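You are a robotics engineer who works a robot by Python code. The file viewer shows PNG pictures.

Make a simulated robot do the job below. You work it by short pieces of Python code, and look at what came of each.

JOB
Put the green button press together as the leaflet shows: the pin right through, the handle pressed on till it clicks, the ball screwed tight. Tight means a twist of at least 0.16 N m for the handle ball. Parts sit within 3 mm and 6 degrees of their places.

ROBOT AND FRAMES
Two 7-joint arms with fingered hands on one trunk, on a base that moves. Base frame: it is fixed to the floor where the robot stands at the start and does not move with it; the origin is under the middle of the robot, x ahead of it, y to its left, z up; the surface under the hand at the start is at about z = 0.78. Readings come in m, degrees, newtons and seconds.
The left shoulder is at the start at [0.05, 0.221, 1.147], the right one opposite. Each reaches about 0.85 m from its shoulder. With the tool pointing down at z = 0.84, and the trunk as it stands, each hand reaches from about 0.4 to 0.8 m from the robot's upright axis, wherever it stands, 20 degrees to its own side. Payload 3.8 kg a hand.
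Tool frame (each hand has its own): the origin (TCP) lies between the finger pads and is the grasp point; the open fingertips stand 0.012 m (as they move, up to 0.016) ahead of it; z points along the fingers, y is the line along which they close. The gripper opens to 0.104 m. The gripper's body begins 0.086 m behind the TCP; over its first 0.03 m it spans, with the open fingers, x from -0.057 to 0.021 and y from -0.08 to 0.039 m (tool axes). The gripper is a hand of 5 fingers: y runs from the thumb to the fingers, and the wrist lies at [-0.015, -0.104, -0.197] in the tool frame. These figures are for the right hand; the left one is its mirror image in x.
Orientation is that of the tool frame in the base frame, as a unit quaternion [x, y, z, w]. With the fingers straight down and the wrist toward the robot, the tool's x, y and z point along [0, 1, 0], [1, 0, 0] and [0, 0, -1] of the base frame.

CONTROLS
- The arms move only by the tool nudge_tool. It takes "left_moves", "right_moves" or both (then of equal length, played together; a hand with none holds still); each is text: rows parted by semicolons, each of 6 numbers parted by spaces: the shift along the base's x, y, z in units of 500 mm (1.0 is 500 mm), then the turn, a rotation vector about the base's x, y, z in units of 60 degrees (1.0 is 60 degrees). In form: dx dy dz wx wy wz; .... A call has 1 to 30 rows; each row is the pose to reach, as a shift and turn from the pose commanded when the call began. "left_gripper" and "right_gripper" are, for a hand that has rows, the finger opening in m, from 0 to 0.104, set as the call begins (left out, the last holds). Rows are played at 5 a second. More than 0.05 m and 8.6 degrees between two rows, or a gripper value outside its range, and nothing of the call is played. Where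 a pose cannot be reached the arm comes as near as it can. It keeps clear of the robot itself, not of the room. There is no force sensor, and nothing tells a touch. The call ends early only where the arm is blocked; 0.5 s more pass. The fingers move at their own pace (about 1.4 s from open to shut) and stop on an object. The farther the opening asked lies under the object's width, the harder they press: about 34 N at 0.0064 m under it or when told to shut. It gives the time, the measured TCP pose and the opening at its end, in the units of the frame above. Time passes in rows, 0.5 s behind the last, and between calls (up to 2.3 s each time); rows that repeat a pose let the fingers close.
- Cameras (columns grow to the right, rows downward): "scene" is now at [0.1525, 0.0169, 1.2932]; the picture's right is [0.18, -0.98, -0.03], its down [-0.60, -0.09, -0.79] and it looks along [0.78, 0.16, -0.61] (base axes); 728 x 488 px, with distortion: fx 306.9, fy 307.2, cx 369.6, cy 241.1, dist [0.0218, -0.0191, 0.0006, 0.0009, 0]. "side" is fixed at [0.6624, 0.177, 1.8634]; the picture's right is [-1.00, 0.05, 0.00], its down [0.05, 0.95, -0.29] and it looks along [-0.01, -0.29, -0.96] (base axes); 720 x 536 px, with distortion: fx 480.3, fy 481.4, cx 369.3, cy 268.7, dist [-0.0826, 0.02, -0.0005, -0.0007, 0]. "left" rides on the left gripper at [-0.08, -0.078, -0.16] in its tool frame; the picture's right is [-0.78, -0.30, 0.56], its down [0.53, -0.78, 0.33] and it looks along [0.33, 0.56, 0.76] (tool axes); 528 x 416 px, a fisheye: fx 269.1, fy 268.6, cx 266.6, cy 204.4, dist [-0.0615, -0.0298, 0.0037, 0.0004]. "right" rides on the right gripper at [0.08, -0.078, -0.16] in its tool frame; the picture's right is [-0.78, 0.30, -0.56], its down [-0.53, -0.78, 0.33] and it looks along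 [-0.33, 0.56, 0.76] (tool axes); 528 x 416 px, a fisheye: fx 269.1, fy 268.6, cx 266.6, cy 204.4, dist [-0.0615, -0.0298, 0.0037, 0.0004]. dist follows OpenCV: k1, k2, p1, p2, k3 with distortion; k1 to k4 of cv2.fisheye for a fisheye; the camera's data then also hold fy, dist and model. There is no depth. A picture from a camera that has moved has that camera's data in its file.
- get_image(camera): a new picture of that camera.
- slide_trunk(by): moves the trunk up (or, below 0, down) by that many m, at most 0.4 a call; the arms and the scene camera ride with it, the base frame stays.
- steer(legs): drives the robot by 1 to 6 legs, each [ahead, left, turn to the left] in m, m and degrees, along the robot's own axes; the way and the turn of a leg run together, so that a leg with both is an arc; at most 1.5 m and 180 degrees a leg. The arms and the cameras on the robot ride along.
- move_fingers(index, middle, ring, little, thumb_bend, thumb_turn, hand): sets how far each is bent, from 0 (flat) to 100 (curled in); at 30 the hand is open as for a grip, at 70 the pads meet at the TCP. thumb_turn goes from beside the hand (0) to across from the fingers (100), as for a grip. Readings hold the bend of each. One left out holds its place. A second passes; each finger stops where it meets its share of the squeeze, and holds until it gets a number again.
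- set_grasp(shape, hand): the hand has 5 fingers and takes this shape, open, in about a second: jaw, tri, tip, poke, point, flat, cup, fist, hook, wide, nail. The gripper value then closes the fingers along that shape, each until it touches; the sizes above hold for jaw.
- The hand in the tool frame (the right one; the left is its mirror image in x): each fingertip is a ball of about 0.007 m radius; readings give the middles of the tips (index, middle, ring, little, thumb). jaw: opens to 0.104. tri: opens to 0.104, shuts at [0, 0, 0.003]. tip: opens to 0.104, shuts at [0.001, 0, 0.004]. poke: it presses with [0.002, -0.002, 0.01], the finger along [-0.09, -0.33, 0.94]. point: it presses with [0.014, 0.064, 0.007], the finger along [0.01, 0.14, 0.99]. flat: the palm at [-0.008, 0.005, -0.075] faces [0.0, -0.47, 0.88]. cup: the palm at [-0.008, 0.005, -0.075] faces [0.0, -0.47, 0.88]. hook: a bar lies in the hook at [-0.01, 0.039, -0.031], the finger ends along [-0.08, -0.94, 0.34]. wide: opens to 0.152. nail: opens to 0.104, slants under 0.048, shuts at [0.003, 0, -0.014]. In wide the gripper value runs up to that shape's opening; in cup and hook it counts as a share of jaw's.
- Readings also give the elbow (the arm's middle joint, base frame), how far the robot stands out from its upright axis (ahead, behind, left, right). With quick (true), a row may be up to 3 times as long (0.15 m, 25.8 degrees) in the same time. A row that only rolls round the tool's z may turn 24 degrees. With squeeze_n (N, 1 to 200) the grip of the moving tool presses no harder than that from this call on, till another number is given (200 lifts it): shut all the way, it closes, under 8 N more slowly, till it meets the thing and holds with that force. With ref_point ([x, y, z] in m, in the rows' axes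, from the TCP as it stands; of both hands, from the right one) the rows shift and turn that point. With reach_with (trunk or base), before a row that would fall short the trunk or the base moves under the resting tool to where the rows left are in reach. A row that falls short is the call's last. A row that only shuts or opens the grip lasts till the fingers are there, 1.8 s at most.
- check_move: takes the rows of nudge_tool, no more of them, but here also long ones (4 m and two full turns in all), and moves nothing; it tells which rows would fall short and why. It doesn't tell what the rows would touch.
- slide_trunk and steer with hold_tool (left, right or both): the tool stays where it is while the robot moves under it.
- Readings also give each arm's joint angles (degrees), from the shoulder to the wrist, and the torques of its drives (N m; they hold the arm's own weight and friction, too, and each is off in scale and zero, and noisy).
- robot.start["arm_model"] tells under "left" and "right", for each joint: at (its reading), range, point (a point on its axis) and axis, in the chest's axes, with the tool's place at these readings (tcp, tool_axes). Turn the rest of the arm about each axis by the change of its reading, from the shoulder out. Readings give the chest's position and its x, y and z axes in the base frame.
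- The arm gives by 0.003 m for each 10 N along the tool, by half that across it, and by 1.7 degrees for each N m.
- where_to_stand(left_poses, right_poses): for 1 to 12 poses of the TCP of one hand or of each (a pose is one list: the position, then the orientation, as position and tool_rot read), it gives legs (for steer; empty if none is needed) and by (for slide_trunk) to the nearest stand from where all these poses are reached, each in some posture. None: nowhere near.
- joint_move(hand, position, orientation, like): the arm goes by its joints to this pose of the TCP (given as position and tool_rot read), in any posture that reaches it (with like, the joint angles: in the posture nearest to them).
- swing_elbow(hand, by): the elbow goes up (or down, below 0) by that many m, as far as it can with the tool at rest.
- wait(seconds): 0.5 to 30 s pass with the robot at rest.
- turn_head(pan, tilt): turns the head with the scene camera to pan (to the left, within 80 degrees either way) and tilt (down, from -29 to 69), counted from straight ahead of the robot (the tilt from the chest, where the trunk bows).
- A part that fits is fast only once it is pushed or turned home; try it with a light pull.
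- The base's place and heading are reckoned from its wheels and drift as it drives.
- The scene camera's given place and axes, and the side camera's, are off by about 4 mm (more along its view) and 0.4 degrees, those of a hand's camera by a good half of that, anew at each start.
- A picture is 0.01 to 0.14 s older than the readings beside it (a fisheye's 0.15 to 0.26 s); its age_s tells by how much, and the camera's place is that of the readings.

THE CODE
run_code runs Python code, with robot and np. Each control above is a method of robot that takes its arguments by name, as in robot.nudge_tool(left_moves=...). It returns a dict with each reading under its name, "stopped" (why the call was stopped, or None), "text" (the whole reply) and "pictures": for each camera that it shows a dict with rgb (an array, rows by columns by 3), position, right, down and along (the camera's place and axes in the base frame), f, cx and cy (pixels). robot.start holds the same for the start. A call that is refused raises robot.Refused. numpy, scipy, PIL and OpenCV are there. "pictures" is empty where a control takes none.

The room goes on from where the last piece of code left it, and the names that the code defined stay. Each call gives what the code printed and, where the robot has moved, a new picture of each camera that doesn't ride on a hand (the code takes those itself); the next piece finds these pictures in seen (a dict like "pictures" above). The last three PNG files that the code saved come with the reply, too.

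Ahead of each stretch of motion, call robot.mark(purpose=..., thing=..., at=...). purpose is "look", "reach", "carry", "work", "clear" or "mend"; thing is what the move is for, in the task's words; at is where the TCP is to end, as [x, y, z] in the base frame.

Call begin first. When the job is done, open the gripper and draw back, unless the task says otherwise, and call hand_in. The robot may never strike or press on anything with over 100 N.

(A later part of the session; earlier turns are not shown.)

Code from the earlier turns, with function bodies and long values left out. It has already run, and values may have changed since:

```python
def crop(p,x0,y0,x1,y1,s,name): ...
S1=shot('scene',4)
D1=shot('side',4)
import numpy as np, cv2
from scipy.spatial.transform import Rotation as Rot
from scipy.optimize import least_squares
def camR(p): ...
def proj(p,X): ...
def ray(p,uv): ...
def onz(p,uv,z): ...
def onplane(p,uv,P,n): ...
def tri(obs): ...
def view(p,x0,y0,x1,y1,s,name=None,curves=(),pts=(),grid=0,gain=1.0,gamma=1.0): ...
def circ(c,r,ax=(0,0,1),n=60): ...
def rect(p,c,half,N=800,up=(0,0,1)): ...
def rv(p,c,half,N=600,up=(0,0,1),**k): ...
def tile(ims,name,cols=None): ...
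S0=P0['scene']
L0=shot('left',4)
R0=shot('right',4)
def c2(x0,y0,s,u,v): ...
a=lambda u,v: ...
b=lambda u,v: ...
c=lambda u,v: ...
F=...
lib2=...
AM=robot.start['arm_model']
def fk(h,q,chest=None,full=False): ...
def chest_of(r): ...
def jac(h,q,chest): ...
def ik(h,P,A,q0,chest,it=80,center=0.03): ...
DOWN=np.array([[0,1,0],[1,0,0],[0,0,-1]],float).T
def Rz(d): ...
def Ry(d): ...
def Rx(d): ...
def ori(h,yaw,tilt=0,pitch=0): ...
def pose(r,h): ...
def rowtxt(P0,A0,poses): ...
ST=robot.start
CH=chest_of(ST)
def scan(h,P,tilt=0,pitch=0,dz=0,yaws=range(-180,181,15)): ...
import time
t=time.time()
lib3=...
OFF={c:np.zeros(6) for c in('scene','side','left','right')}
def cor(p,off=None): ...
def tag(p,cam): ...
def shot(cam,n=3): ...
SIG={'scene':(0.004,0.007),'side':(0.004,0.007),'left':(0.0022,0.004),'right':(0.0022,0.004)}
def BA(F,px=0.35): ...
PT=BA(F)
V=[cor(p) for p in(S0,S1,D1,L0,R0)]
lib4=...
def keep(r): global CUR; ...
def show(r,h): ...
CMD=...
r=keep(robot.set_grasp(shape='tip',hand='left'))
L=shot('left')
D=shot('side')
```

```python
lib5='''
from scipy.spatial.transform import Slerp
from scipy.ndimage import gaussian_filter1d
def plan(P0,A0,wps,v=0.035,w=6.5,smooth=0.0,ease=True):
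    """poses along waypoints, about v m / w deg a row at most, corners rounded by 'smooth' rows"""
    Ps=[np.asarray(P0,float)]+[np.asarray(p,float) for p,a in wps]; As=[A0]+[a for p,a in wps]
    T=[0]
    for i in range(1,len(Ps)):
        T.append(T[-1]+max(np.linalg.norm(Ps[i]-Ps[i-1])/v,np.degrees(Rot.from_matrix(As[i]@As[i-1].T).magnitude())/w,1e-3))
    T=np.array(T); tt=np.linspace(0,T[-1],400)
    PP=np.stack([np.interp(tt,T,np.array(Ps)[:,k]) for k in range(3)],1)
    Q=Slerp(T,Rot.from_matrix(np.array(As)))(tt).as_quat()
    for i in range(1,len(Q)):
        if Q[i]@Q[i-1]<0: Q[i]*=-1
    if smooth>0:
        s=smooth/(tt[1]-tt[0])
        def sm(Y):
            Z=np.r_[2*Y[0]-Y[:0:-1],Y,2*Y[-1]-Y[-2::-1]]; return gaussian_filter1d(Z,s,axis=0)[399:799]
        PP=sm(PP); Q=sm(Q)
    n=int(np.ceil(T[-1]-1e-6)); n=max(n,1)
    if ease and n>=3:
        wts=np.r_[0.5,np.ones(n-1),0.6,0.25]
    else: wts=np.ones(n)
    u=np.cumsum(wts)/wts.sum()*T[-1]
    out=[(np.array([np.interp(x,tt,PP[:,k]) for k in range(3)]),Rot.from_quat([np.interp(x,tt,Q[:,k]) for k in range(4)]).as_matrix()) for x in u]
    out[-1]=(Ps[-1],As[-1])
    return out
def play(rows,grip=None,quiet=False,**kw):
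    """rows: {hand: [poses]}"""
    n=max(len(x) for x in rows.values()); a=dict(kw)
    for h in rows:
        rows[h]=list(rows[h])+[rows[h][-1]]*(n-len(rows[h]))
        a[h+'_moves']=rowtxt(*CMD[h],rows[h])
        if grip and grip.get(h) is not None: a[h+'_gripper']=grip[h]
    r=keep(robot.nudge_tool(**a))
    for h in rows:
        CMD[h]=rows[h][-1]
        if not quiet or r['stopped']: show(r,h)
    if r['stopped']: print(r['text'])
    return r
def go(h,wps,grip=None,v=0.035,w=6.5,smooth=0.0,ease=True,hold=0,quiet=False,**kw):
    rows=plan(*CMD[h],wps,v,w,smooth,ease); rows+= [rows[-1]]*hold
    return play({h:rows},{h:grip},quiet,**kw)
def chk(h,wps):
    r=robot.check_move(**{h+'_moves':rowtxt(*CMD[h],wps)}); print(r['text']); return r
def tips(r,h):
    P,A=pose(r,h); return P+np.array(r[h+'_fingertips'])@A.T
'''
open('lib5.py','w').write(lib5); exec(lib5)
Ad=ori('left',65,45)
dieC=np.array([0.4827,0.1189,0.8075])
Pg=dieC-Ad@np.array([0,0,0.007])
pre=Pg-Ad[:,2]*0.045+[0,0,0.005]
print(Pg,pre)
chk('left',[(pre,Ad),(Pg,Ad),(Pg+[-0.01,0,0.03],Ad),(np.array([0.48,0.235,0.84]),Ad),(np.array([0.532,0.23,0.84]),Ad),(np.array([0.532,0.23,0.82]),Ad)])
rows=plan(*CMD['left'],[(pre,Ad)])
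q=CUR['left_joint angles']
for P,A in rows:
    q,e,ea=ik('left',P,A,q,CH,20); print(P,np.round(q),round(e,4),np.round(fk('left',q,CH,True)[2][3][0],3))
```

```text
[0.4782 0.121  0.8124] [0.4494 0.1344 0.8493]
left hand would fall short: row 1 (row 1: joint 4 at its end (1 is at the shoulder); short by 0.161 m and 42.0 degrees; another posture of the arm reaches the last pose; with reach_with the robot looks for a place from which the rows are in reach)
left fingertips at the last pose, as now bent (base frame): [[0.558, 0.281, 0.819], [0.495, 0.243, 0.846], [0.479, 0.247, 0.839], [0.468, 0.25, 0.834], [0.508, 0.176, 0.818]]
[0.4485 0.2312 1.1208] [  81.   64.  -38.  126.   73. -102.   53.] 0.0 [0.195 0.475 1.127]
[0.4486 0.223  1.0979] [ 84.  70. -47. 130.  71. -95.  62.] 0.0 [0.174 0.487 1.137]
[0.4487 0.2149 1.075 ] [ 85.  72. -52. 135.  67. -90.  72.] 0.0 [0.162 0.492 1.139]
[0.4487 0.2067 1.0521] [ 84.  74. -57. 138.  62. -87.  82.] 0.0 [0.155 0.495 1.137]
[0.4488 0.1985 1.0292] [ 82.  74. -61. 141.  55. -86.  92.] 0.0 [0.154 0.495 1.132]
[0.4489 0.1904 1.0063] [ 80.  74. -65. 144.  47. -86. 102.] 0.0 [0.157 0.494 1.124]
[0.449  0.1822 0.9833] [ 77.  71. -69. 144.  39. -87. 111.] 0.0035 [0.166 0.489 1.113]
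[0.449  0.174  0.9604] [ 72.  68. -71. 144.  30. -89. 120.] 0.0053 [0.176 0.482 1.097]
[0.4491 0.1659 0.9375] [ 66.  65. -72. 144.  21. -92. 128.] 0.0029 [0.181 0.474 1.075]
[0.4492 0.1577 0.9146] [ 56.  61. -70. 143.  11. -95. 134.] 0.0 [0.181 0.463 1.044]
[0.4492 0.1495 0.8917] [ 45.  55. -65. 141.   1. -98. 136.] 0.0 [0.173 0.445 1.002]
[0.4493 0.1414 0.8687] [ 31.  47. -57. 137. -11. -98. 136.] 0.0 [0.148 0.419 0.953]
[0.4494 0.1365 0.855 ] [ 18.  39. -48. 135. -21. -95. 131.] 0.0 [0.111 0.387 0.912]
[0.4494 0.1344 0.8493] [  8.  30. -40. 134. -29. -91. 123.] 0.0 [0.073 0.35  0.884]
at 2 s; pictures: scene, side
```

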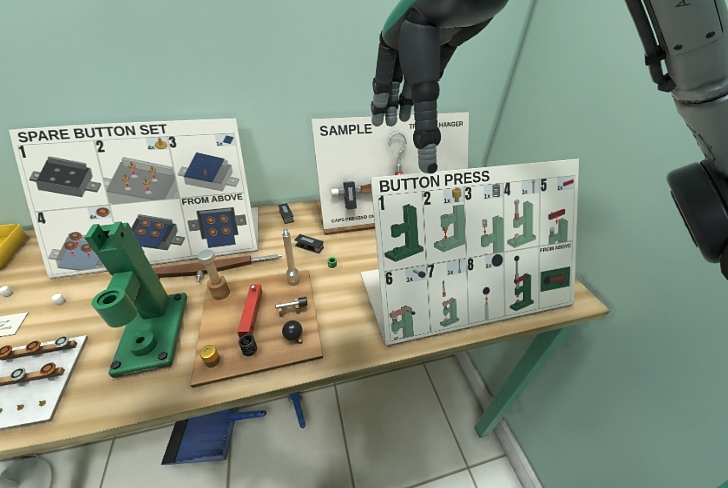

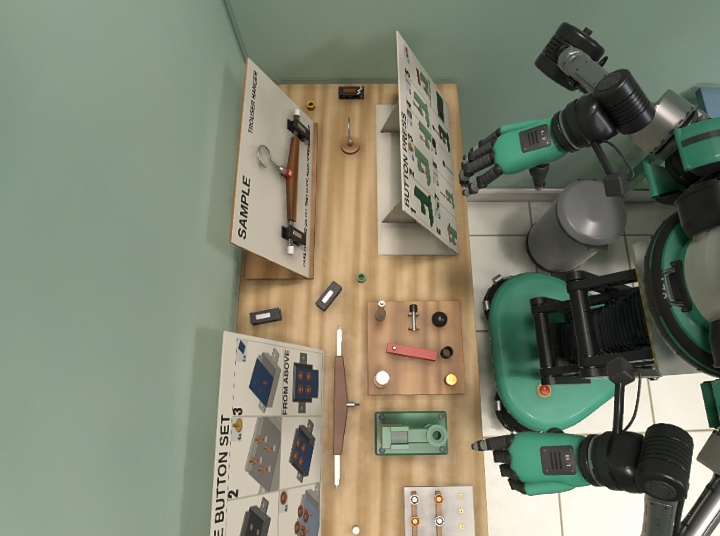

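```python
def chk(h,wps,full=False):
    r=robot.check_move(**{h+'_moves':rowtxt(*CMD[h],wps)}); print(r['text'] if full else r['text'].split('\n')[0][:400]); return r
for yaw in(35,50,65):
  Ad=ori('left',yaw,45); Pg=dieC-Ad@np.array([0,0,0.007]); pre=Pg-Ad[:,2]*0.045+[0,0,0.005]
  for mid in([(np.array([0.46,0.15,0.95]),ori('left',yaw*0.3,10))],[(np.array([0.46,0.13,0.93]),ori('left',yaw*0.2,20))],[(np.array([0.46,0.13,0.92]),ori('left',yaw*0.6,10))]):
    print(yaw,end=' ')
    chk('left',mid+[(pre,Ad),(Pg,Ad),(Pg+[-0.01,0,0.03],Ad),(np.array([0.48,0.235,0.84]),Ad),(np.array([0.532,0.23,0.84]),Ad),(np.array([0.532,0.23,0.82]),Ad)])
```

```text
35 every row is in reach
35 every row is in reach
35 every row is in reach
50 every row is in reach
50 every row is in reach
50 every row is in reach
65 every row is in reach
65 every row is in reach
65 every row is in reach
at 2 s; pictures: scene, side
```

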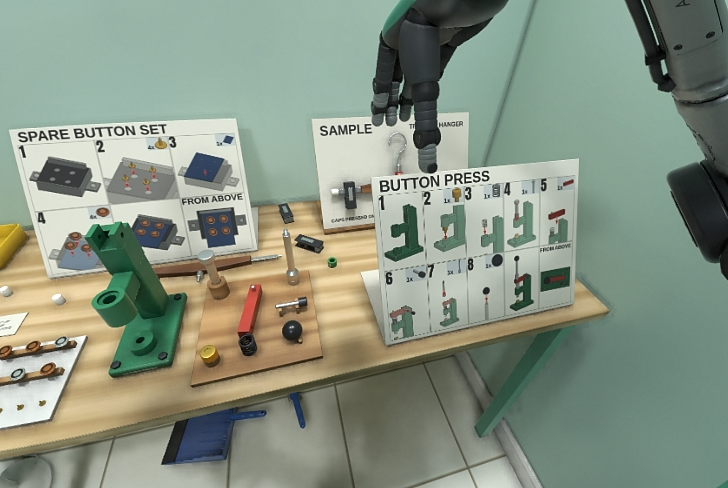

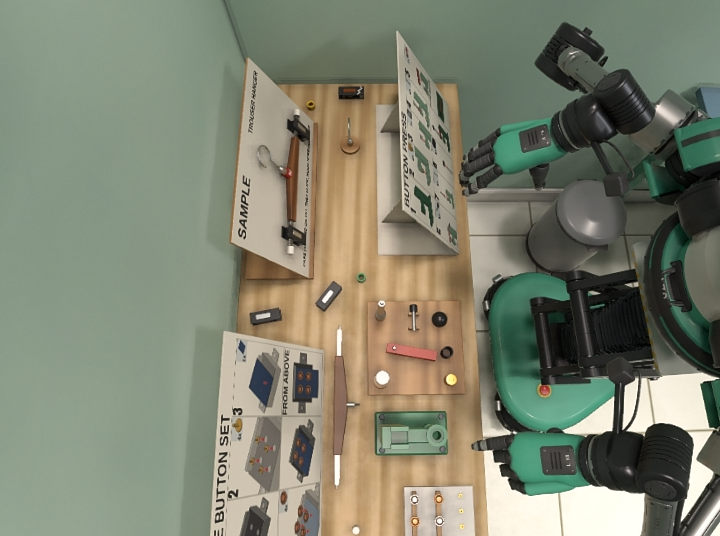

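```python
Ad=ori('left',60,45); Pg=dieC-Ad@np.array([0,0,0.007]); pre=Pg-Ad[:,2]*0.04+[0,0,0.005]
robot.mark(purpose="reach", thing="die", at=[float(x) for x in Pg])
r=go('left',[(np.array([0.455,0.135,0.94]),ori('left',18,15))],grip=0.048)
L1=shot('left')
r=go('left',[(pre,Ad)])
L2=shot('left'); S2=shot('scene'); D2=shot('side')
view(L1,0,0,528,416,2.5,'a.png'); view(L2,0,0,528,416,2.5,'b.png')
print(L2['state'].keys())
```

```text
t 4.5 stopped None left P [0.4544 0.1341 0.9395] w 0.048 bend [52.0, 93.0, 95.0, 96.0, 52.0, 100.0]
  q [51.9, 53.8, -46.6, 135.3, 38.0, -92.1, 84.2] tau [11.15, 3.29, 5.68, 1.78, -0.67, 0.54, 0.08] chest [0.011, -0.0002, 1.1519]
  dev mm [-0.6 -0.9 -0.5] deg [ 0.1369  0.4038 -0.1677]
  tips [[0.0003, 0.0316, 0.0038], [0.0087, -0.0042, -0.0471], [0.0248, -0.0069, -0.0552], [0.036, -0.0086, -0.062], [0.0004, -0.0319, 0.0027]]
t 6.9 stopped None left P [0.4542 0.134  0.8457] w 0.048 bend [52.0, 93.0, 95.0, 96.0, 52.0, 100.0]
  q [27.2, 47.4, -57.6, 134.3, -14.3, -91.3, 139.4] tau [8.43, 3.21, 4.2, 4.36, -0.88, 0.26, 0.06] chest [0.011, -0.0002, 1.1517]
  dev mm [ 0.2815 -1.517  -0.034 ] deg [-0.1106  0.237  -0.1751]
  tips [[0.0003, 0.0316, 0.0038], [0.0087, -0.0042, -0.0471], [0.0248, -0.0069, -0.0552], [0.036, -0.0086, -0.062], [0.0004, -0.0319, 0.0027]]
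dict_keys(['stopped', 'taken'])
at 7 s; pictures: scene, side, a.png, b.png
```

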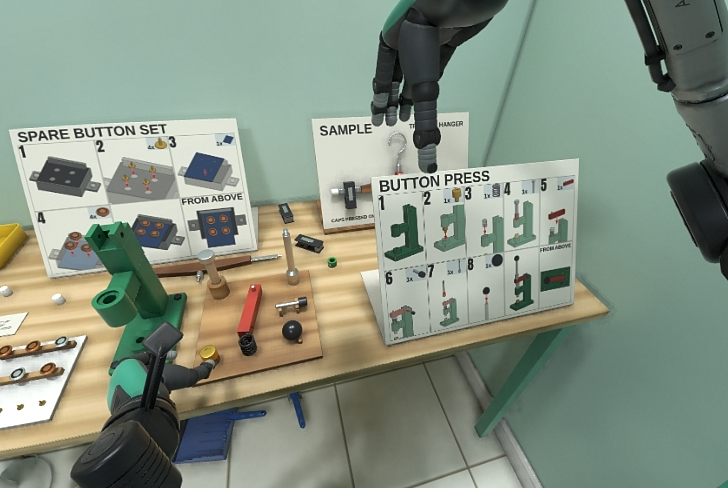

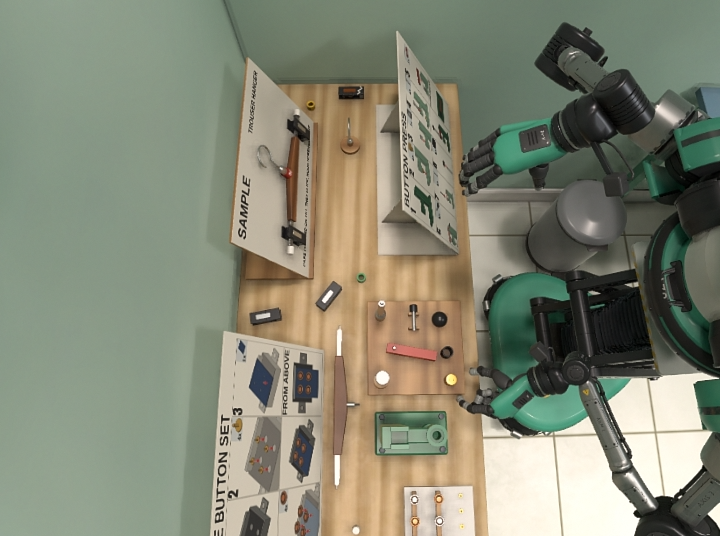

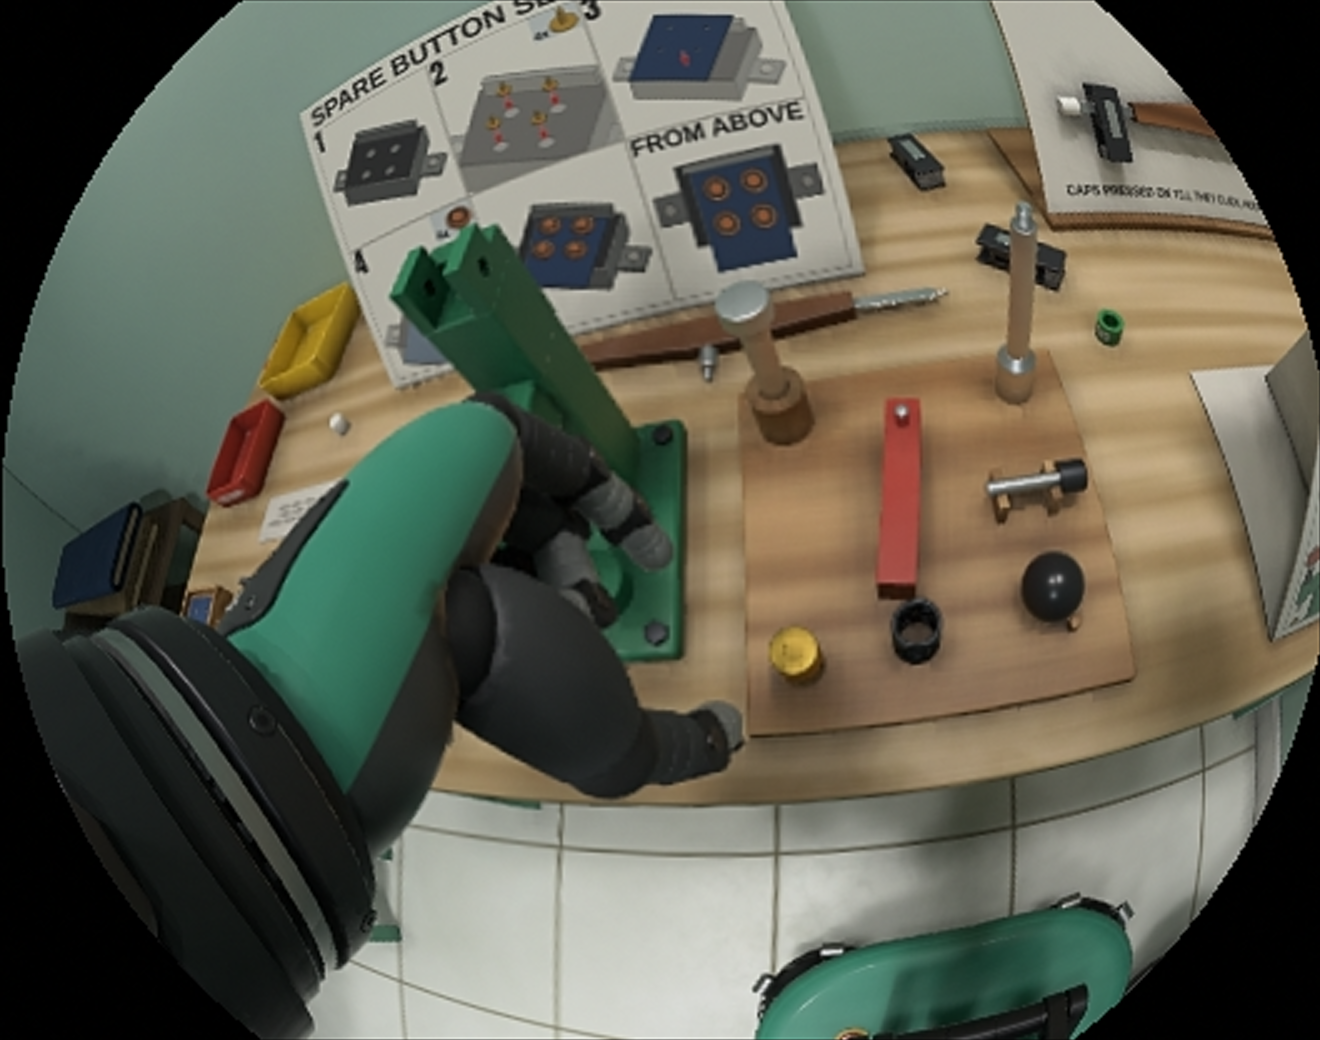

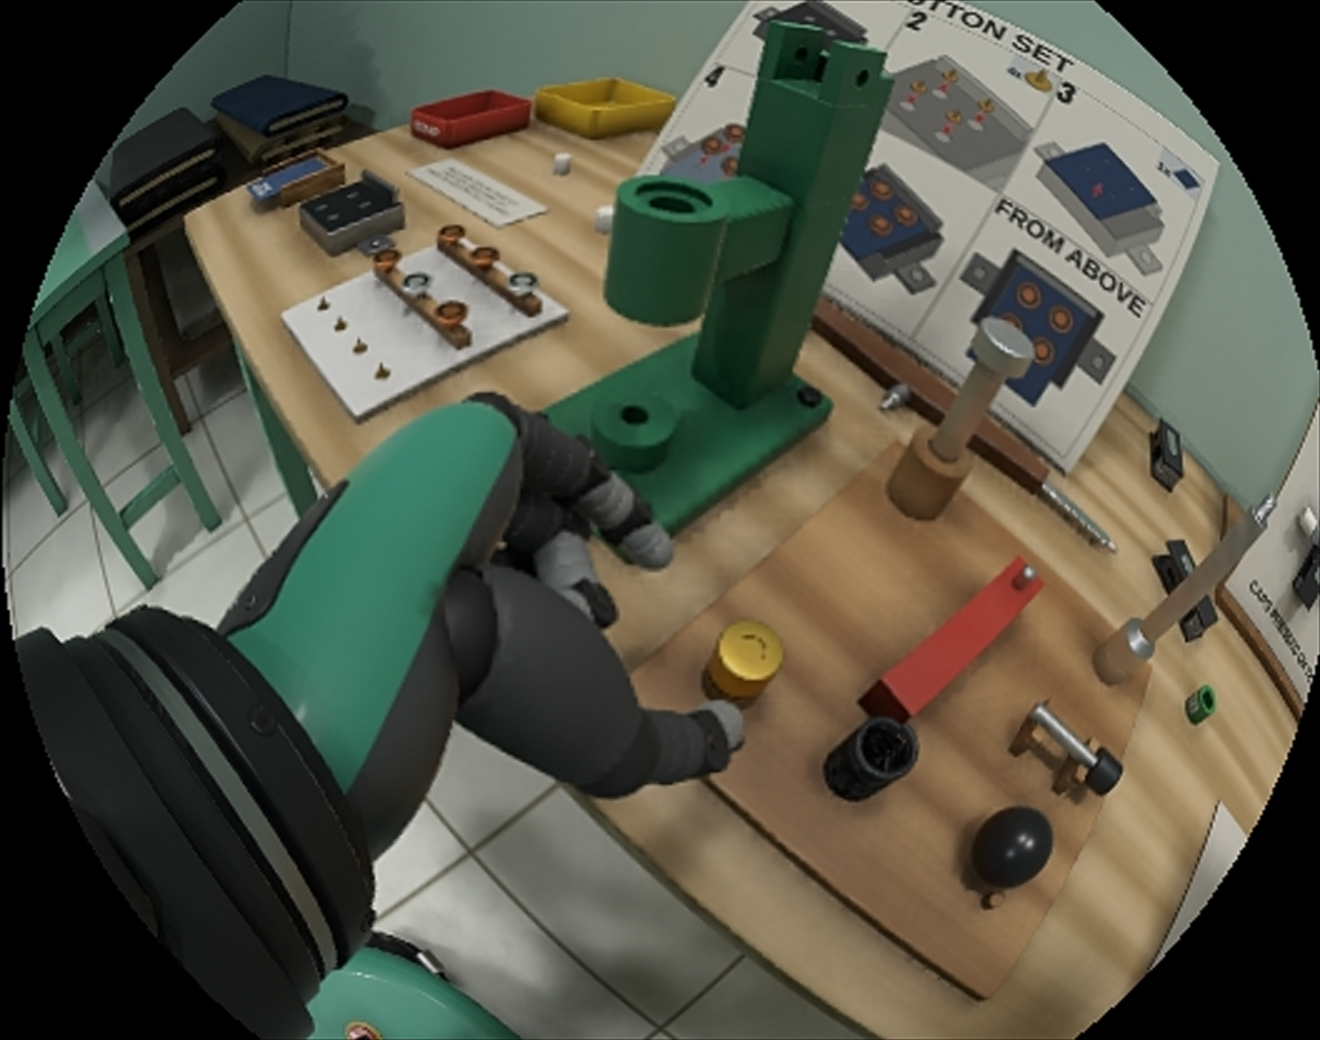

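```python
L2b=shot('left')
print(L2['position'],L2b['position'],L2['along'],L2b['along'],np.abs(L2['rgb'].astype(float)-L2b['rgb']).mean())
print(robot.get_image(camera='left')['text'])
print(open('now.json').read()[:1500])
P,A=pose(CUR,'left'); print(A.T@(L2['position']-P),(camR(L2)@A))
P,A=pose(ST,'left'); print(A.T@(L0['position']-P),(camR(L0)@A))
def sheet(p,keys,half=0.022,N=300,name='a.png',cols=5,gamma=0.75):
    ims=[];Q={}
    for k in keys:
        q=rect(cor(p),PT[k],half,N); Q[k]=q
        im=view(q,0,0,N,N,1,gamma=gamma,pts=[PT[k]]); cv2.putText(im,k,(4,14),0,0.5,(255,255,0),1); ims.append(im)
    tile(ims,name,cols); return Q
keys=[k for k in F]
Q1=sheet(L1,keys,name='a.png'); Q2=sheet(L2b,keys,name='b.png')
```

```text
[0.3654 0.0942 1.0164] [0.3654 0.0942 1.0164] [ 0.5388  0.3264 -0.7767] [ 0.5388  0.3264 -0.7767] 2.5301178855866358
taken
{"scene": "pics/058_scene", "side": "pics/058_side"}
[-0.0799 -0.0797 -0.1608] [[-0.7767 -0.297   0.5555]
 [ 0.5351 -0.7764  0.333 ]
 [ 0.3324  0.5559  0.7619]]
[-0.0813 -0.0792 -0.1614] [[-0.775  -0.2972  0.5576]
 [ 0.5357 -0.7771  0.3304]
 [ 0.3351  0.5548  0.7615]]
at 7 s; pictures: a.png, b.png
```

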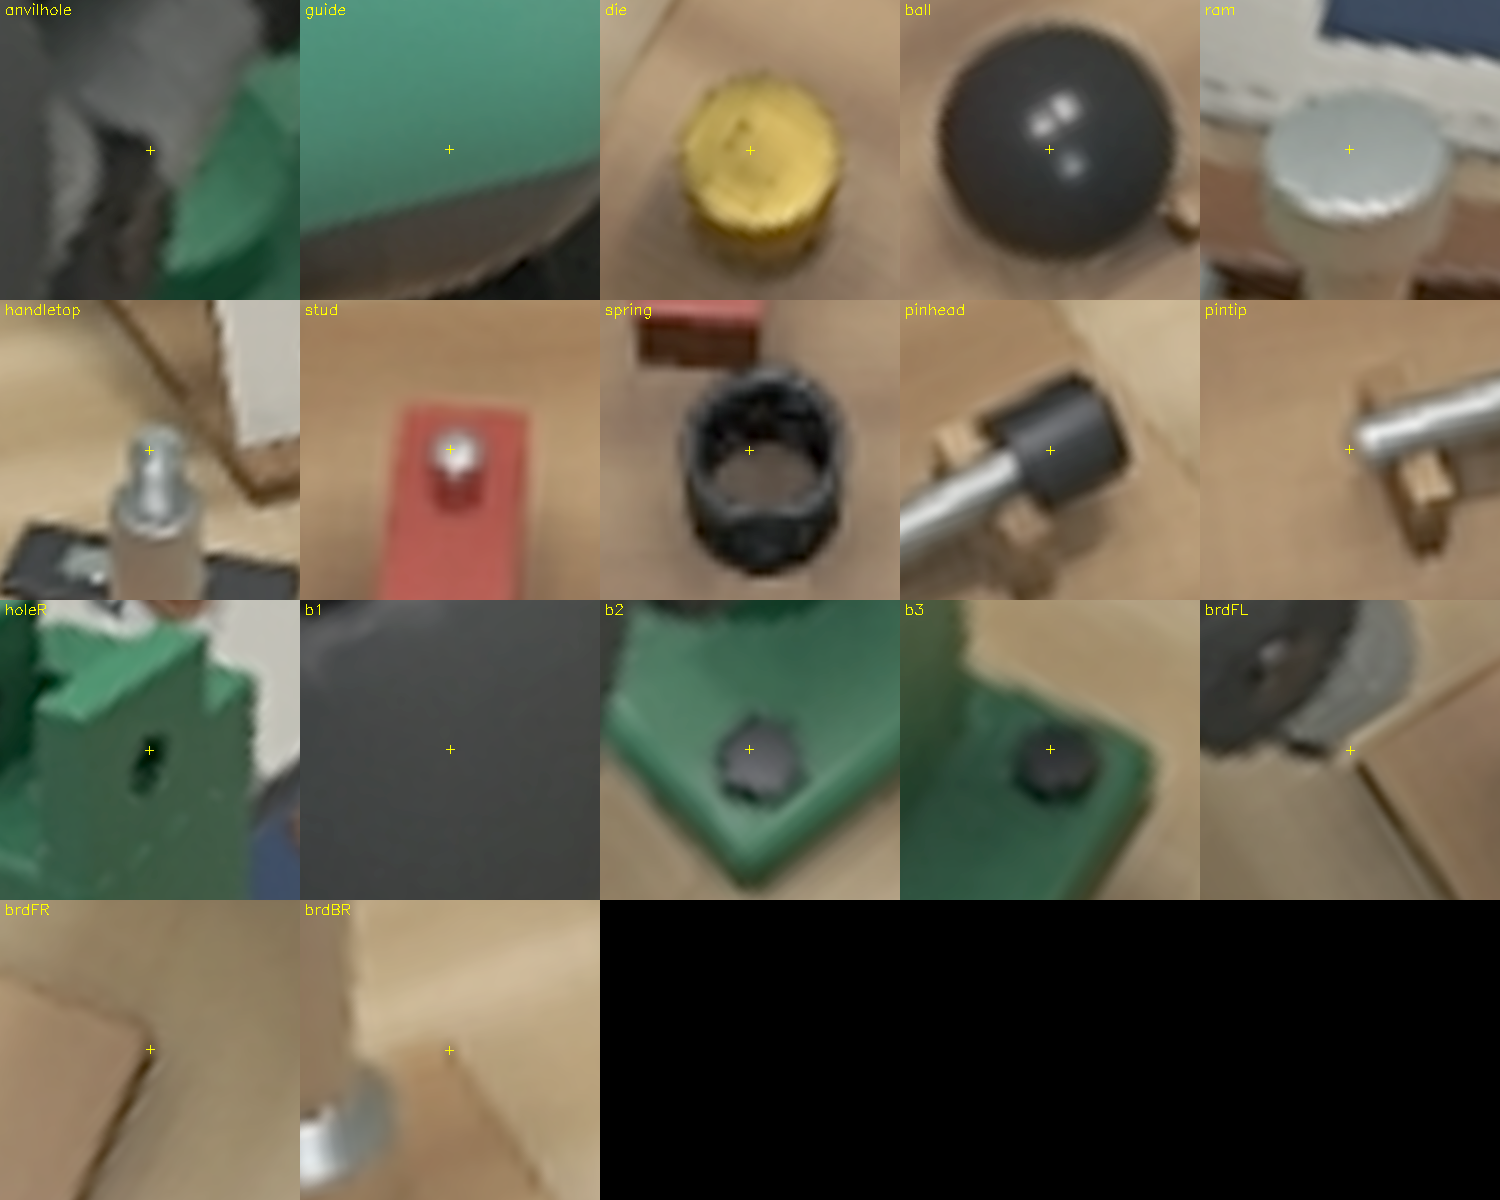

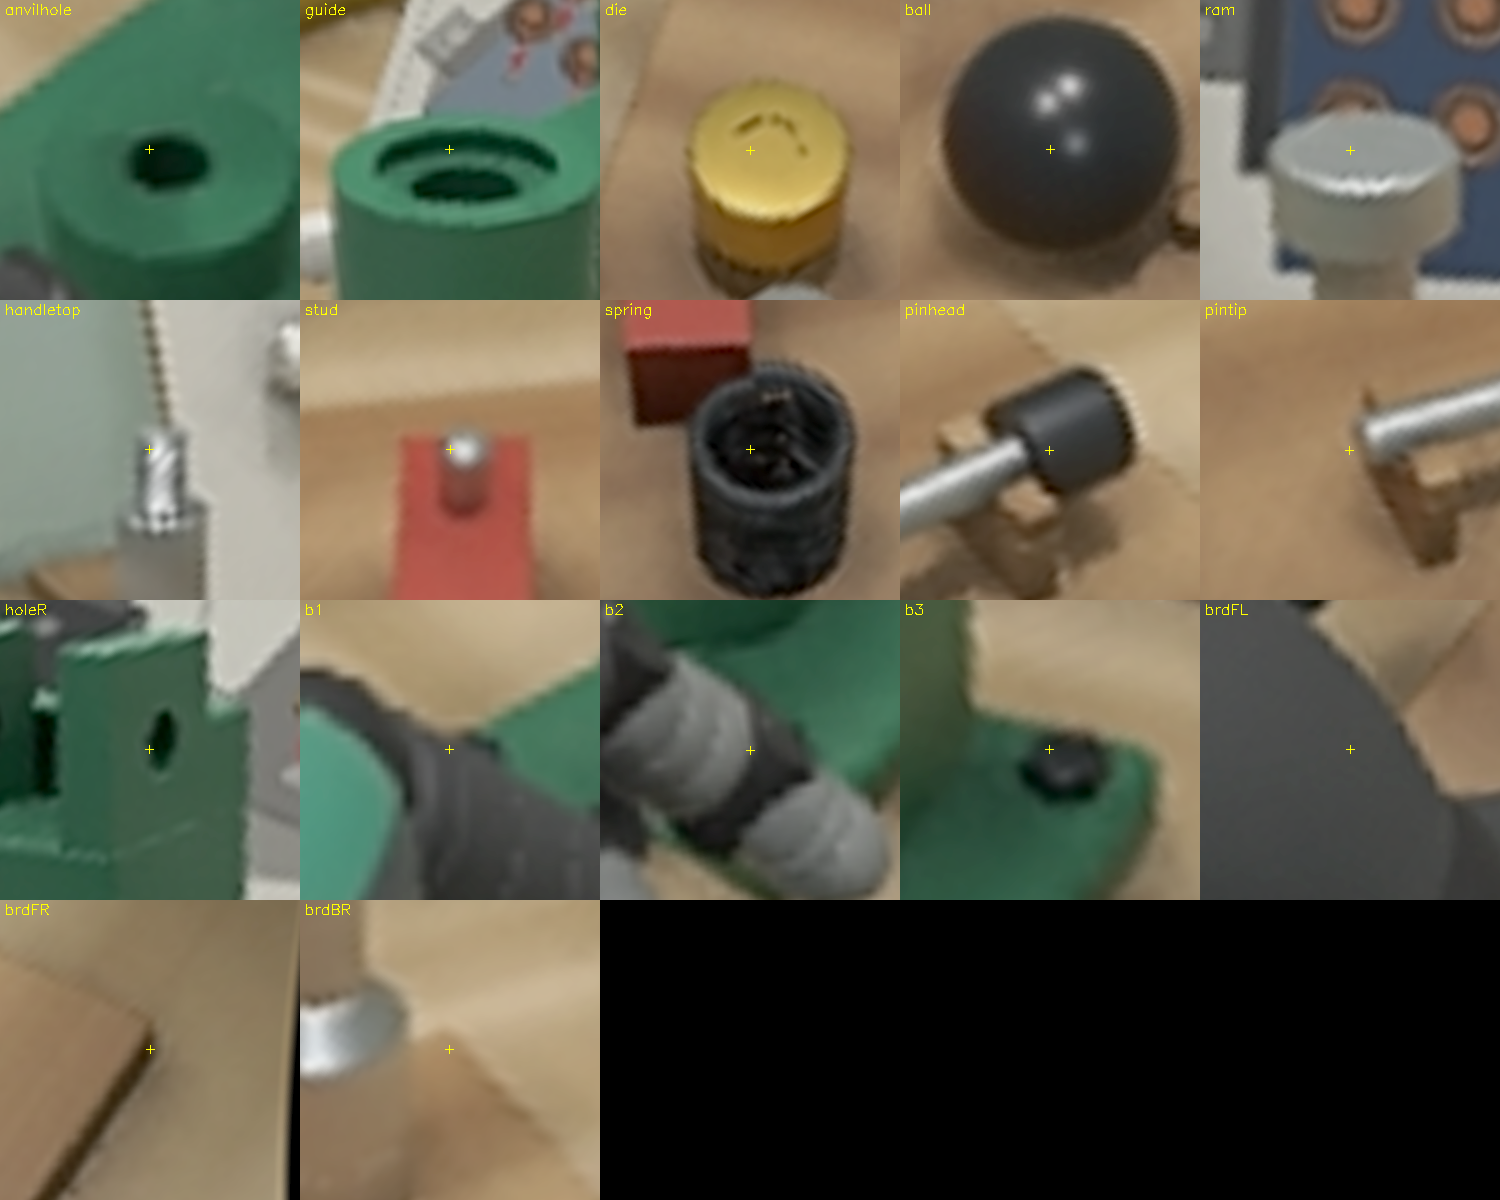

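```python
def back(p,q,uv):
    """pixel of the virtual view q (made from p) -> pixel of p"""
    return tuple(proj(cor(p),q['position']+ray(q,uv))[0])
def addobs(p,Q,clicks,N=300):
    out=[(k,back(p,Q[k],(u%N,v%N))) for k,(u,v) in clicks.items()]
    for k,uv in out: F.setdefault(k,[]).append((p,uv))
addobs(L1,Q1,{'die':(760,156),'ball':(1057,142),'ram':(1358,155),'handletop':(156,440),'stud':(457,452),'spring':(764,446),'pinhead':(1056,441),'holeR':(149,765),'b2':(760,760),'b3':(1057,760),'brdFL':(1358,762),'brdFR':(152,1036),'brdBR':(448,1041)})
addobs(L2b,Q2,{'anvilhole':(169,162),'guide':(467,170),'die':(769,150),'ball':(1062,134),'ram':(1365,154),'handletop':(162,434),'stud':(465,449),'spring':(773,436),'pinhead':(1062,434),'holeR':(163,740),'b3':(1064,762),'brdFR':(152,1021),'brdBR':(449,1030)})
F['guide']=F['guide'][-1:]+F['guide'][:-1]
PT=BA(F)
```

```text
scene [1.1124 2.3639 5.7984] [-0.0469 -0.1176  0.102 ]
side [-0.7946 -0.7711 -7.4559] [ 0.3066  0.0578 -0.2321]
left [0.6067 0.3373 0.8719] [-0.2395 -0.1687 -0.2319]
right [ 0.8003 -0.5469 -1.0036] [ 0.0843 -0.0269 -0.2175]
anvilhole [0.5405 0.2277 0.8096] [[0.1, -0.0], [-0.1, 0.2], [0.3, 0.1], [0.0, -0.5], [0.0, 0.0]]
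guide [0.5401 0.2272 0.9184] [[0.1, -0.4], [0.1, 0.3], [0.2, 0.5], [-0.2, 0.1], [0.2, 0.2], [0.3, -0.4]]
die [0.4857 0.1187 0.812 ] [[-0.0, 0.3], [-0.3, -0.1], [-0.0, -0.2], [-0.1, -0.1], [0.1, 0.1], [-0.0, 0.1], [0.1, 0.0]]
ball [ 0.4973 -0.0166  0.7995] [[-0.0, -0.1], [-0.1, 0.2], [-0.1, -0.1], [0.2, -0.3], [-0.2, 0.3], [0.1, 0.1], [-0.1, -0.3]]
ram [0.6364 0.1123 0.8916] [[0.2, 0.0], [-0.2, -0.4], [-0.2, -0.0], [0.0, 0.2], [-0.0, 0.4], [-0.1, 0.1], [0.1, -0.0]]
handletop [ 0.6289 -0.0332  0.9269] [[-0.2, -0.0], [-0.4, -0.1], [0.4, -0.6], [0.0, -0.6], [0.2, -0.5], [0.1, 0.5], [-0.4, 0.1]]
stud [0.6049 0.0445 0.8184] [[0.1, 0.1], [0.1, -0.2], [-0.2, 0.2], [-0.2, 0.3], [-0.2, 0.3], [0.1, 0.0], [0.2, -0.2]]
spring [0.4885 0.0588 0.8138] [[0.0, 0.2], [-0.0, 0.0], [0.5, -0.4], [0.0, -1.3], [0.1, 0.1], [0.1, 0.2], [-0.5, -0.3]]
pinhead [ 0.5547 -0.044   0.8028] [[-0.4, -0.2], [0.1, -0.1], [-0.0, 0.4], [0.4, -0.5], [0.3, 0.4], [0.1, 0.3], [-0.1, -0.1]]
pintip [0.5564 0.0071 0.8029] [[0.3, -0.2], [0.4, 0.2], [0.2, 0.1], [0.0, 0.5], [0.1, -0.6]]
holeR [0.6177 0.2069 0.9726] [[-0.2, 0.0], [-0.1, -0.1], [-0.6, 0.8], [-0.4, -0.9], [0.0, 0.7]]
b1 [0.5145 0.2635 0.7939] [[0.1, 0.1], [-0.1, -0.1], [-0.0, 0.2], [0.2, -0.3], [-0.4, 0.1]]
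b2 [0.5114 0.195  0.7935] [[0.2, 0.2], [-0.1, -0.1], [0.1, 0.2], [0.2, -0.1], [0.3, -0.4], [-0.1, 0.3]]
b3 [0.6397 0.1892 0.7952] [[0.1, 0.2], [-0.1, 0.0], [0.1, 0.3], [-0.3, 0.2], [0.0, 0.2], [-0.1, 0.1], [0.6, -0.0]]
brdFL [0.4525 0.1493 0.7806] [[0.2, 0.1], [0.3, -0.2], [-0.2, -0.6], [-0.4, 0.9], [-0.2, -0.5], [-0.1, 0.1]]
brdFR [ 0.4429 -0.0601  0.783 ] [[-0.1, -0.1], [-0.4, -0.1], [-0.1, -0.0], [0.2, -1.6], [-0.5, 0.9], [0.1, 0.0], [-0.6, -0.0]]
brdBR [ 0.6559 -0.0697  0.7843] [[-0.0, 0.4], [-0.0, -0.2], [0.6, -0.1], [-1.5, -0.9], [-0.2, -0.9], [0.3, 0.3], [0.1, 0.9]]
at 7 s; pictures: none, as the robot has not moved
```

```python
lib6='''
from scipy.ndimage import map_coordinates
from scipy.spatial import cKDTree
def unit(v): v=np.asarray(v,float); return v/np.sqrt(v@v)
def cr(a,b): return np.array([a[1]*b[2]-a[2]*b[1],a[2]*b[0]-a[0]*b[2],a[0]*b[1]-a[1]*b[0]])
def basis(ax):
    a=unit(cr(ax,[1,0,0] if abs(ax[0])<0.9 else [0,1,0])); return a,cr(ax,a)
_T={}
def tt(n):
    if n not in _T:
        t=(np.arange(n)+0.5)/n; _T[n]=(t[:,None],np.cos(2*np.pi*t)[:,None],np.sin(2*np.pi*t)[:,None])
    return _T[n]
def e_circ(c,ax,r,n):
    a,b=basis(ax); _,C,S=tt(n); return c+r*(C*a+S*b), -S*a+C*b
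def e_line(p,q,n):
    t=tt(n)[0]; return p+t*(q-p), np.repeat(unit(q-p)[None],n,0)
BOXE=[(i,j) for i in range(8) for j in range(i+1,8) if bin(i^j).count('1')==1]
BOXC=np.array([[(i>>k&1)*2-1 for k in range(3)] for i in range(8)],float)
def edges(s,C):
    k=s['k']; n=s.get('n',32); out=[]
    if k=='cyl':
        ax=unit(s['b']-s['a']); use=s.get('use','abs')
        if 'a' in use: out.append(e_circ(s['a'],ax,s['r'],n))
        if 'b' in use: out.append(e_circ(s['b'],ax,s['r'],n))
        if 's' in use:
            d=C-s['a']; d=d-ax*(d@ax); D=np.sqrt(d@d); d=d/D; w=cr(ax,d); c=min(s['r']/D,0.99); sn=np.sqrt(1-c*c)
            for g in(1,-1):
                o=s['r']*(c*d+g*sn*w); out.append(e_line(s['a']+o,s['b']+o,s.get('m',10)))
    elif k=='ring': out.append(e_circ(s['c'],s['ax'],s['r'],n))
    elif k=='sph':
        d=C-s['c']; D=np.sqrt(d@d); d=d/D; out.append(e_circ(s['c']+d*s['r']**2/D,d,s['r']*np.sqrt(1-(s['r']/D)**2),n))
    elif k=='box':
        V=s['c']+(BOXC*s['h'])@s['R'].T
        for e,(i,j) in enumerate(BOXE):
            axn=(i^j).bit_length()-1
            if s.get('use') is None or e in s['use']: out.append(e_line(V[i],V[j],s['n'][axn]))
    elif k=='line': out.append(e_line(s['a'],s['b'],n))
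    return out
def hits(s,X,C,eps=0.00025):
    d=C-X; L=np.linalg.norm(d,axis=1); d=d/L[:,None]; k=s['k']
    if s.get('ghost') or k in('ring','line'): return np.zeros(len(X),bool)
    if k=='sph':
        o=X-s['c']; b=(o*d).sum(1); q=b*b-((o*o).sum(1)-(s['r']-eps)**2); return (q>0)&(-b+np.sqrt(np.maximum(q,0))>0)
    if k=='box':
        o=(X-s['c'])@s['R']; dd=d@s['R']; dd=np.where(np.abs(dd)<1e-9,1e-9,dd); h=s['h']-eps
        t1=(-h-o)/dd; t2=(h-o)/dd; lo=np.minimum(t1,t2).max(1); hi=np.maximum(t1,t2).min(1); return (hi>np.maximum(lo,0))&(lo<L)
    if k=='cyl':
        H=np.linalg.norm(s['b']-s['a']); ax=(s['b']-s['a'])/H; o=X-s['a']; oz=o@ax; dz=d@ax; dz=np.where(np.abs(dz)<1e-9,1e-9,dz)
        op=o-oz[:,None]*ax; dp=d-dz[:,None]*ax; a=(dp*dp).sum(1)+1e-12; b=(op*dp).sum(1); q=b*b-a*((op*op).sum(1)-(s['r']-eps)**2)
        sq=np.sqrt(np.maximum(q,0)); t1=(eps-oz)/dz; t2=(H-eps-oz)/dz
        lo=np.maximum((-b-sq)/a,np.minimum(t1,t2)); hi=np.minimum((-b+sq)/a,np.maximum(t1,t2)); return (q>0)&(hi>np.maximum(lo,0))&(lo<L)
def samples(solids,C):
    X=[];T=[];I=[];S=[];k=0
    for j,s in enumerate(solids):
        for x,t in edges(s,C): X.append(x);T.append(t);I.append(np.full(len(x),k));S.append(np.full(len(x),j));k+=1
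    return np.concatenate(X),np.concatenate(T),np.concatenate(I),np.concatenate(S)
def visible(solids,X,S,C):
    v=np.ones(len(X),bool)
    for j,s in enumerate(solids):
        hh=hits(s,X,C)
        if s.get('name'):
            for i,s2 in enumerate(solids):
                if s2.get('thru')==s['name']: hh&=(S!=i)
        v&=~hh
    for i,s2 in enumerate(solids):
        if 'win' in s2:
            c,ax,r=s2['win']; m=S==i; d=C-X[m]; t=((c-X[m])@ax)/(d@ax); v[m]&=np.linalg.norm(X[m]+t[:,None]*d-c,axis=1)<r
    return v
def findedges(p,cam,solids,R=1.6,sep=2.0,gmin=4.0):
    C=cam['position']; X,T,I,S=samples(solids,C); v=visible(solids,X,S,C)
    U=proj(cam,X); t=proj(cam,X+T*1e-4)-U; t/=np.linalg.norm(t,axis=1)[:,None]+1e-12; n=np.stack([-t[:,1],t[:,0]],1)
    H,W=p['rgb'].shape[:2]; v&=(U[:,0]>4)&(U[:,0]<W-5)&(U[:,1]>4)&(U[:,1]<H-5)&(((X-C)@cam['along'])>0.02)
    if p['model']=='fisheye': v&=np.hypot(U[:,0]-p['cx'],U[:,1]-p['cy'])<255
    if p.get('mask') is not None:
        ii=np.clip(np.round(U).astype(int),0,[W-1,H-1]); v&=~p['mask'][ii[:,1],ii[:,0]]
    idx=np.where(v)[0]
    if len(idx)==0: return idx,U[idx],n[idx],np.zeros(0),idx,U
    allv=idx.copy()
    tr=cKDTree(U[idx]); bad=np.zeros(len(idx),bool)
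    for a,b in tr.query_pairs(sep*1.8):
        i,j=idx[a],idx[b]
        if I[i]!=I[j] and abs(t[i]@t[j])>0.75 and 0.35<abs((U[j]-U[i])@n[i])<sep: bad[a]=bad[b]=True
    idx=idx[~bad]
    if 'f32' not in p: p['f32']=[np.ascontiguousarray((p['rgb'][...,c]/255.)**0.85*255,dtype=np.float32) for c in range(3)]
    st=0.2; s=np.arange(-R-0.8,R+0.81,st); prof=0
    for a in(-0.8,0,0.8):
        Q=U[idx][:,None]+a*t[idx][:,None]+s[None,:,None]*n[idx][:,None]
        prof=prof+np.stack([map_coordinates(c,[Q[...,1],Q[...,0]],order=3,mode='nearest',prefilter=False) for c in p['f32']],-1)/3
    g=np.linalg.norm(prof[:,6:]-prof[:,:-6],axis=2)/(6*st); s=s[3:-3]
    pk=(g[:,1:-1]>=g[:,:-2])&(g[:,1:-1]>g[:,2:]); sc=np.where(pk,g[:,1:-1]*np.exp(-0.5*(s[1:-1]/(R*0.75))**2),0)
    k=sc.argmax(1)+1; r=np.arange(len(idx)); a,b,c=g[r,k-1],g[r,k],g[r,k+1]
    ok=(sc.max(1)>0)&(b>gmin); off=s[k]+st*0.5*(a-c)/np.minimum(a-2*b+c,-1e-9)
    w=np.minimum(1,b/25.)**0.5
    # thin out where samples are denser than a pixel
    dens=np.array([len(x) for x in cKDTree(U[idx]).query_ball_point(U[idx],1.5)]) if len(idx) else 1; w=w/np.sqrt(dens)
    return idx[ok],(U[idx]+off[:,None]*n[idx])[ok],n[idx][ok],w[ok],allv,U
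def over(p,cam,solids,c=None,half=0.05,N=700,gamma=0.7,found=False,up=(0,0,1),R=1.6):
    cam=dict(cam); cam['rgb']=p['rgb']
    X,T,I,S=samples(solids,cam['position']); v=visible(solids,X,S,cam['position'])
    q=rect(cam,c,half,N,up); im=view(q,0,0,N,N,1,gamma=gamma)
    if p.get('mask') is not None:
        H,W=p['mask'].shape; ii=np.clip(np.round(proj(cam,X)).astype(int),0,[W-1,H-1]); v&=~p['mask'][ii[:,1],ii[:,0]]
    v&=((X-q['position'])@q['along'])>0.02
    for u in proj(q,X[v]):
        if abs(u).max()<5000: cv2.circle(im,(int(round(u[0]*16)),int(round(u[1]*16))),18,(255,0,255),-1,cv2.LINE_AA,4)
    if found:
        idx,E,n,w,_,_=findedges(p,cam,solids,R)
        for e in E:
            u=proj(q,cam['position']+ray(cam,e))[0]
            if abs(u).max()<5000: cv2.circle(im,(int(round(u[0]*16)),int(round(u[1]*16))),14,(0,255,255),-1,cv2.LINE_AA,4)
    return im
Zv=np.array([0,0,1.])
def vcyl(x,y,z0,z1,r,**k): return dict(k='cyl',a=np.array([x,y,z0]),b=np.array([x,y,z1]),r=r,**k)
def lbox(O,R,x0,x1,y0,y1,z0,z1,n,**k): return dict(k='box',c=O+R@np.array([(x0+x1)/2,(y0+y1)/2,(z0+z1)/2]),R=R,h=np.array([x1-x0,y1-y0,z1-z0])/2,n=n,**k)
def rz(a): c,s=np.cos(a),np.sin(a); return np.array([[c,-s,0],[s,c,0],[0,0,1.]])
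def m_press(m):
    O=np.array([m['px'],m['py'],0]); R=rz(m['pyaw']*10); x,y=m['px'],m['py']; W=lambda a,b,c:O+R@np.array([a,b,c]); w=m['cw']
    s=[lbox(O,R,m['pl0'],m['pl1'],-m['plw'],m['plw'],m['zt'],m['zp'],(40,24,2)),
       vcyl(x,y,m['zp'],m['za'],m['ra'],n=48,m=4),dict(k='ring',c=W(0,0,m['za']),ax=Zv,r=m['rh'],n=24),
       vcyl(x,y,m['zgb'],m['zg'],m['rg'],n=56,m=14,name='guide'),dict(k='ring',c=W(0,0,m['zg']),ax=Zv,r=m['rc'],n=40),
       dict(k='ring',c=W(0,0,m['zc']),ax=Zv,r=m['rb'],n=28,thru='guide',win=(W(0,0,m['zg']),Zv,m['rc'])),
       lbox(O,R,0.012,m['cx0']+0.001,-m['bw'],m['bw'],m['zb0'],m['zb1'],(14,8,8)),
       lbox(O,R,m['cx0'],m['cx1'],-w,w,m['zp'],m['zf'],(12,12,50)),
       lbox(O,R,m['cx0'],m['ex1'],-w,-m['sw'],m['zf'],m['ze'],(14,3,10)),lbox(O,R,m['cx0'],m['ex1'],m['sw'],w,m['zf'],m['ze'],(14,3,10)),
       lbox(O,R,m['wx0'],m['cx1'],-w,w,m['zf'],m['zw'],(6,12,6))]
    for yy in(-w,-m['sw'],m['sw'],w): s.append(dict(k='ring',c=W(m['hx'],yy,m['hz']),ax=R[:,1],r=m['hr'],n=16))
    for xx in(m['bx0'],m['bx1']):
        for yy in(-m['by'],m['by']):
            c=W(xx,yy,0); s.append(vcyl(c[0],c[1],m['zp'],m['zbo'],m['rbo'],n=16,use='ab'))
    return s
def m_board(m):
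    O=np.array([m['dx'],m['dy'],0]); R=rz(m['dyaw']*10)
    return [lbox(O,R,-m['dhx'],m['dhx'],-m['dhy'],m['dhy'],m['zt'],m['zd'],(50,50,1)),
      vcyl(m['rx'],m['ry'],m['zd'],m['rhz'],m['rhr'],n=36,m=8),vcyl(m['ix'],m['iy'],m['zd'],m['ihz'],m['ihr'],n=32,m=4,use='as')]
def m_die(m): return [vcyl(m['ix'],m['iy'],m['ihz'],m['iz'],m['ir'],n=40,m=6,use='bs')]
def m_ball(m): return [dict(k='sph',c=np.array([m['ax'],m['ay'],m['az']]),r=m['ar'],n=56)]
def m_ram(m): return [vcyl(m['rx2'],m['ry2'],m['rz0'],m['rz1'],m['rr'],n=36,m=4),vcyl(m['rx2'],m['ry2'],m['rhz'],m['rz0'],m['rsr'],n=16,m=20,use='s')]
def m_handle(m): return [vcyl(m['nx'],m['ny'],m['zd'],m['nz0'],m['nr0'],n=28,m=8,use='as'),vcyl(m['nx'],m['ny'],m['nz0']+0.005,m['nz1'],m['nr1'],n=16,m=36,use='bs'),vcyl(m['nx'],m['ny'],m['nz1'],m['nz2'],m['nr2'],n=12,m=5,use='bs')]
def m_spring(m): return [vcyl(m['sx'],m['sy'],m['zd'],m['sz'],m['sr'],n=40,m=10)]
def m_lever(m):
    O=np.array([m['lx'],m['ly'],0]); R=rz(m['lyaw']*10); c=O+R@np.array([m['lsx'],0,0])
    return [lbox(O,R,-m['ll'],m['ll'],-m['lw'],m['lw'],m['zd'],m['lz'],(40,8,6)),vcyl(c[0],c[1],m['lz'],m['lsz'],m['lsr'],n=14,m=3,use='abs')]
def m_pin(m):
    O=np.array([m['qx'],m['qy'],m['qz']]); a=rz(m['qyaw']*10)@np.array([0,1,m['qp']*10])
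    return [dict(k='cyl',a=O-a*m['qh'],b=O,r=m['qr'],n=24,m=6),dict(k='cyl',a=O,b=O+a*m['ql'],r=m['qs'],n=10,m=16,use='bs')]
GROUPS=dict(press=m_press,board=m_board,die=m_die,ball=m_ball,ram=m_ram,handle=m_handle,spring=m_spring,lever=m_lever,pin=m_pin)
def world(m,names): return [s for g in names for s in GROUPS[g](m)]
'''
open('lib6.py','w').write(lib6); exec(lib6)
M=dict(zt=0.777,px=.5403,py=.2275,pyaw=-0.0046,pl0=-0.037,pl1=0.107,plw=0.044,zp=0.7915,za=.8096,ra=0.019,rh=0.0058,zgb=0.874,zg=0.9184,rg=0.0195,rc=0.0133,zc=0.9154,rb=0.008,
 bw=0.012,zb0=0.882,zb1=0.911,cx0=0.056,cx1=0.102,cw=0.0185,zf=0.958,ex1=0.088,sw=0.0105,ze=0.986,wx0=0.088,zw=0.976,hx=0.076,hz=0.9726,hr=0.004,bx0=-0.027,bx1=0.101,by=0.034,zbo=0.794,rbo=0.0057,
 dx=0.5545,dy=0.04,dyaw=-0.0046,dhx=0.1065,dhy=0.105,zd=0.782,rx=.6364,ry=.1123,rhz=0.81,rhr=0.0155,ix=.4857,iy=.1187,ihz=0.796,ihr=0.012,iz=0.812,ir=0.012,
 ax=.4973,ay=-.0166,az=.7995,ar=0.017,rx2=.6364,ry2=.1123,rz0=0.881,rz1=0.8916,rr=0.014,rsr=0.0075,nx=.6289,ny=-.0332,nz0=0.804,nr0=0.011,nz1=0.915,nr1=0.0065,nz2=0.927,nr2=0.004,
 sx=.4885,sy=.0588,sz=0.8138,sr=0.012,lx=0.566,ly=0.0517,lyaw=-0.0185,ll=0.054,lw=0.0097,lz=0.808,lsx=0.04,lsz=0.8184,lsr=0.0037,
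 qx=0.555,qy=-0.036,qz=0.8028,qyaw=-0.0035,qp=0,qh=0.016,qr=0.008,ql=0.043,qs=0.0035)
ALL=list(GROUPS)
W=world(M,ALL)
tile([over(L2b,cor(L2b),W,[.56,.227,.885],0.125,1100)],'a.png')
tile([over(L2b,cor(L2b),W,[.545,.045,.82],0.14,1100)],'b.png')
tile([over(D1,cor(D1),W,[.555,.11,.82],0.19,1100,up=(1,0,0))],'c.png')
```

```text
at 7 s; pictures: a.png, b.png, c.png
```

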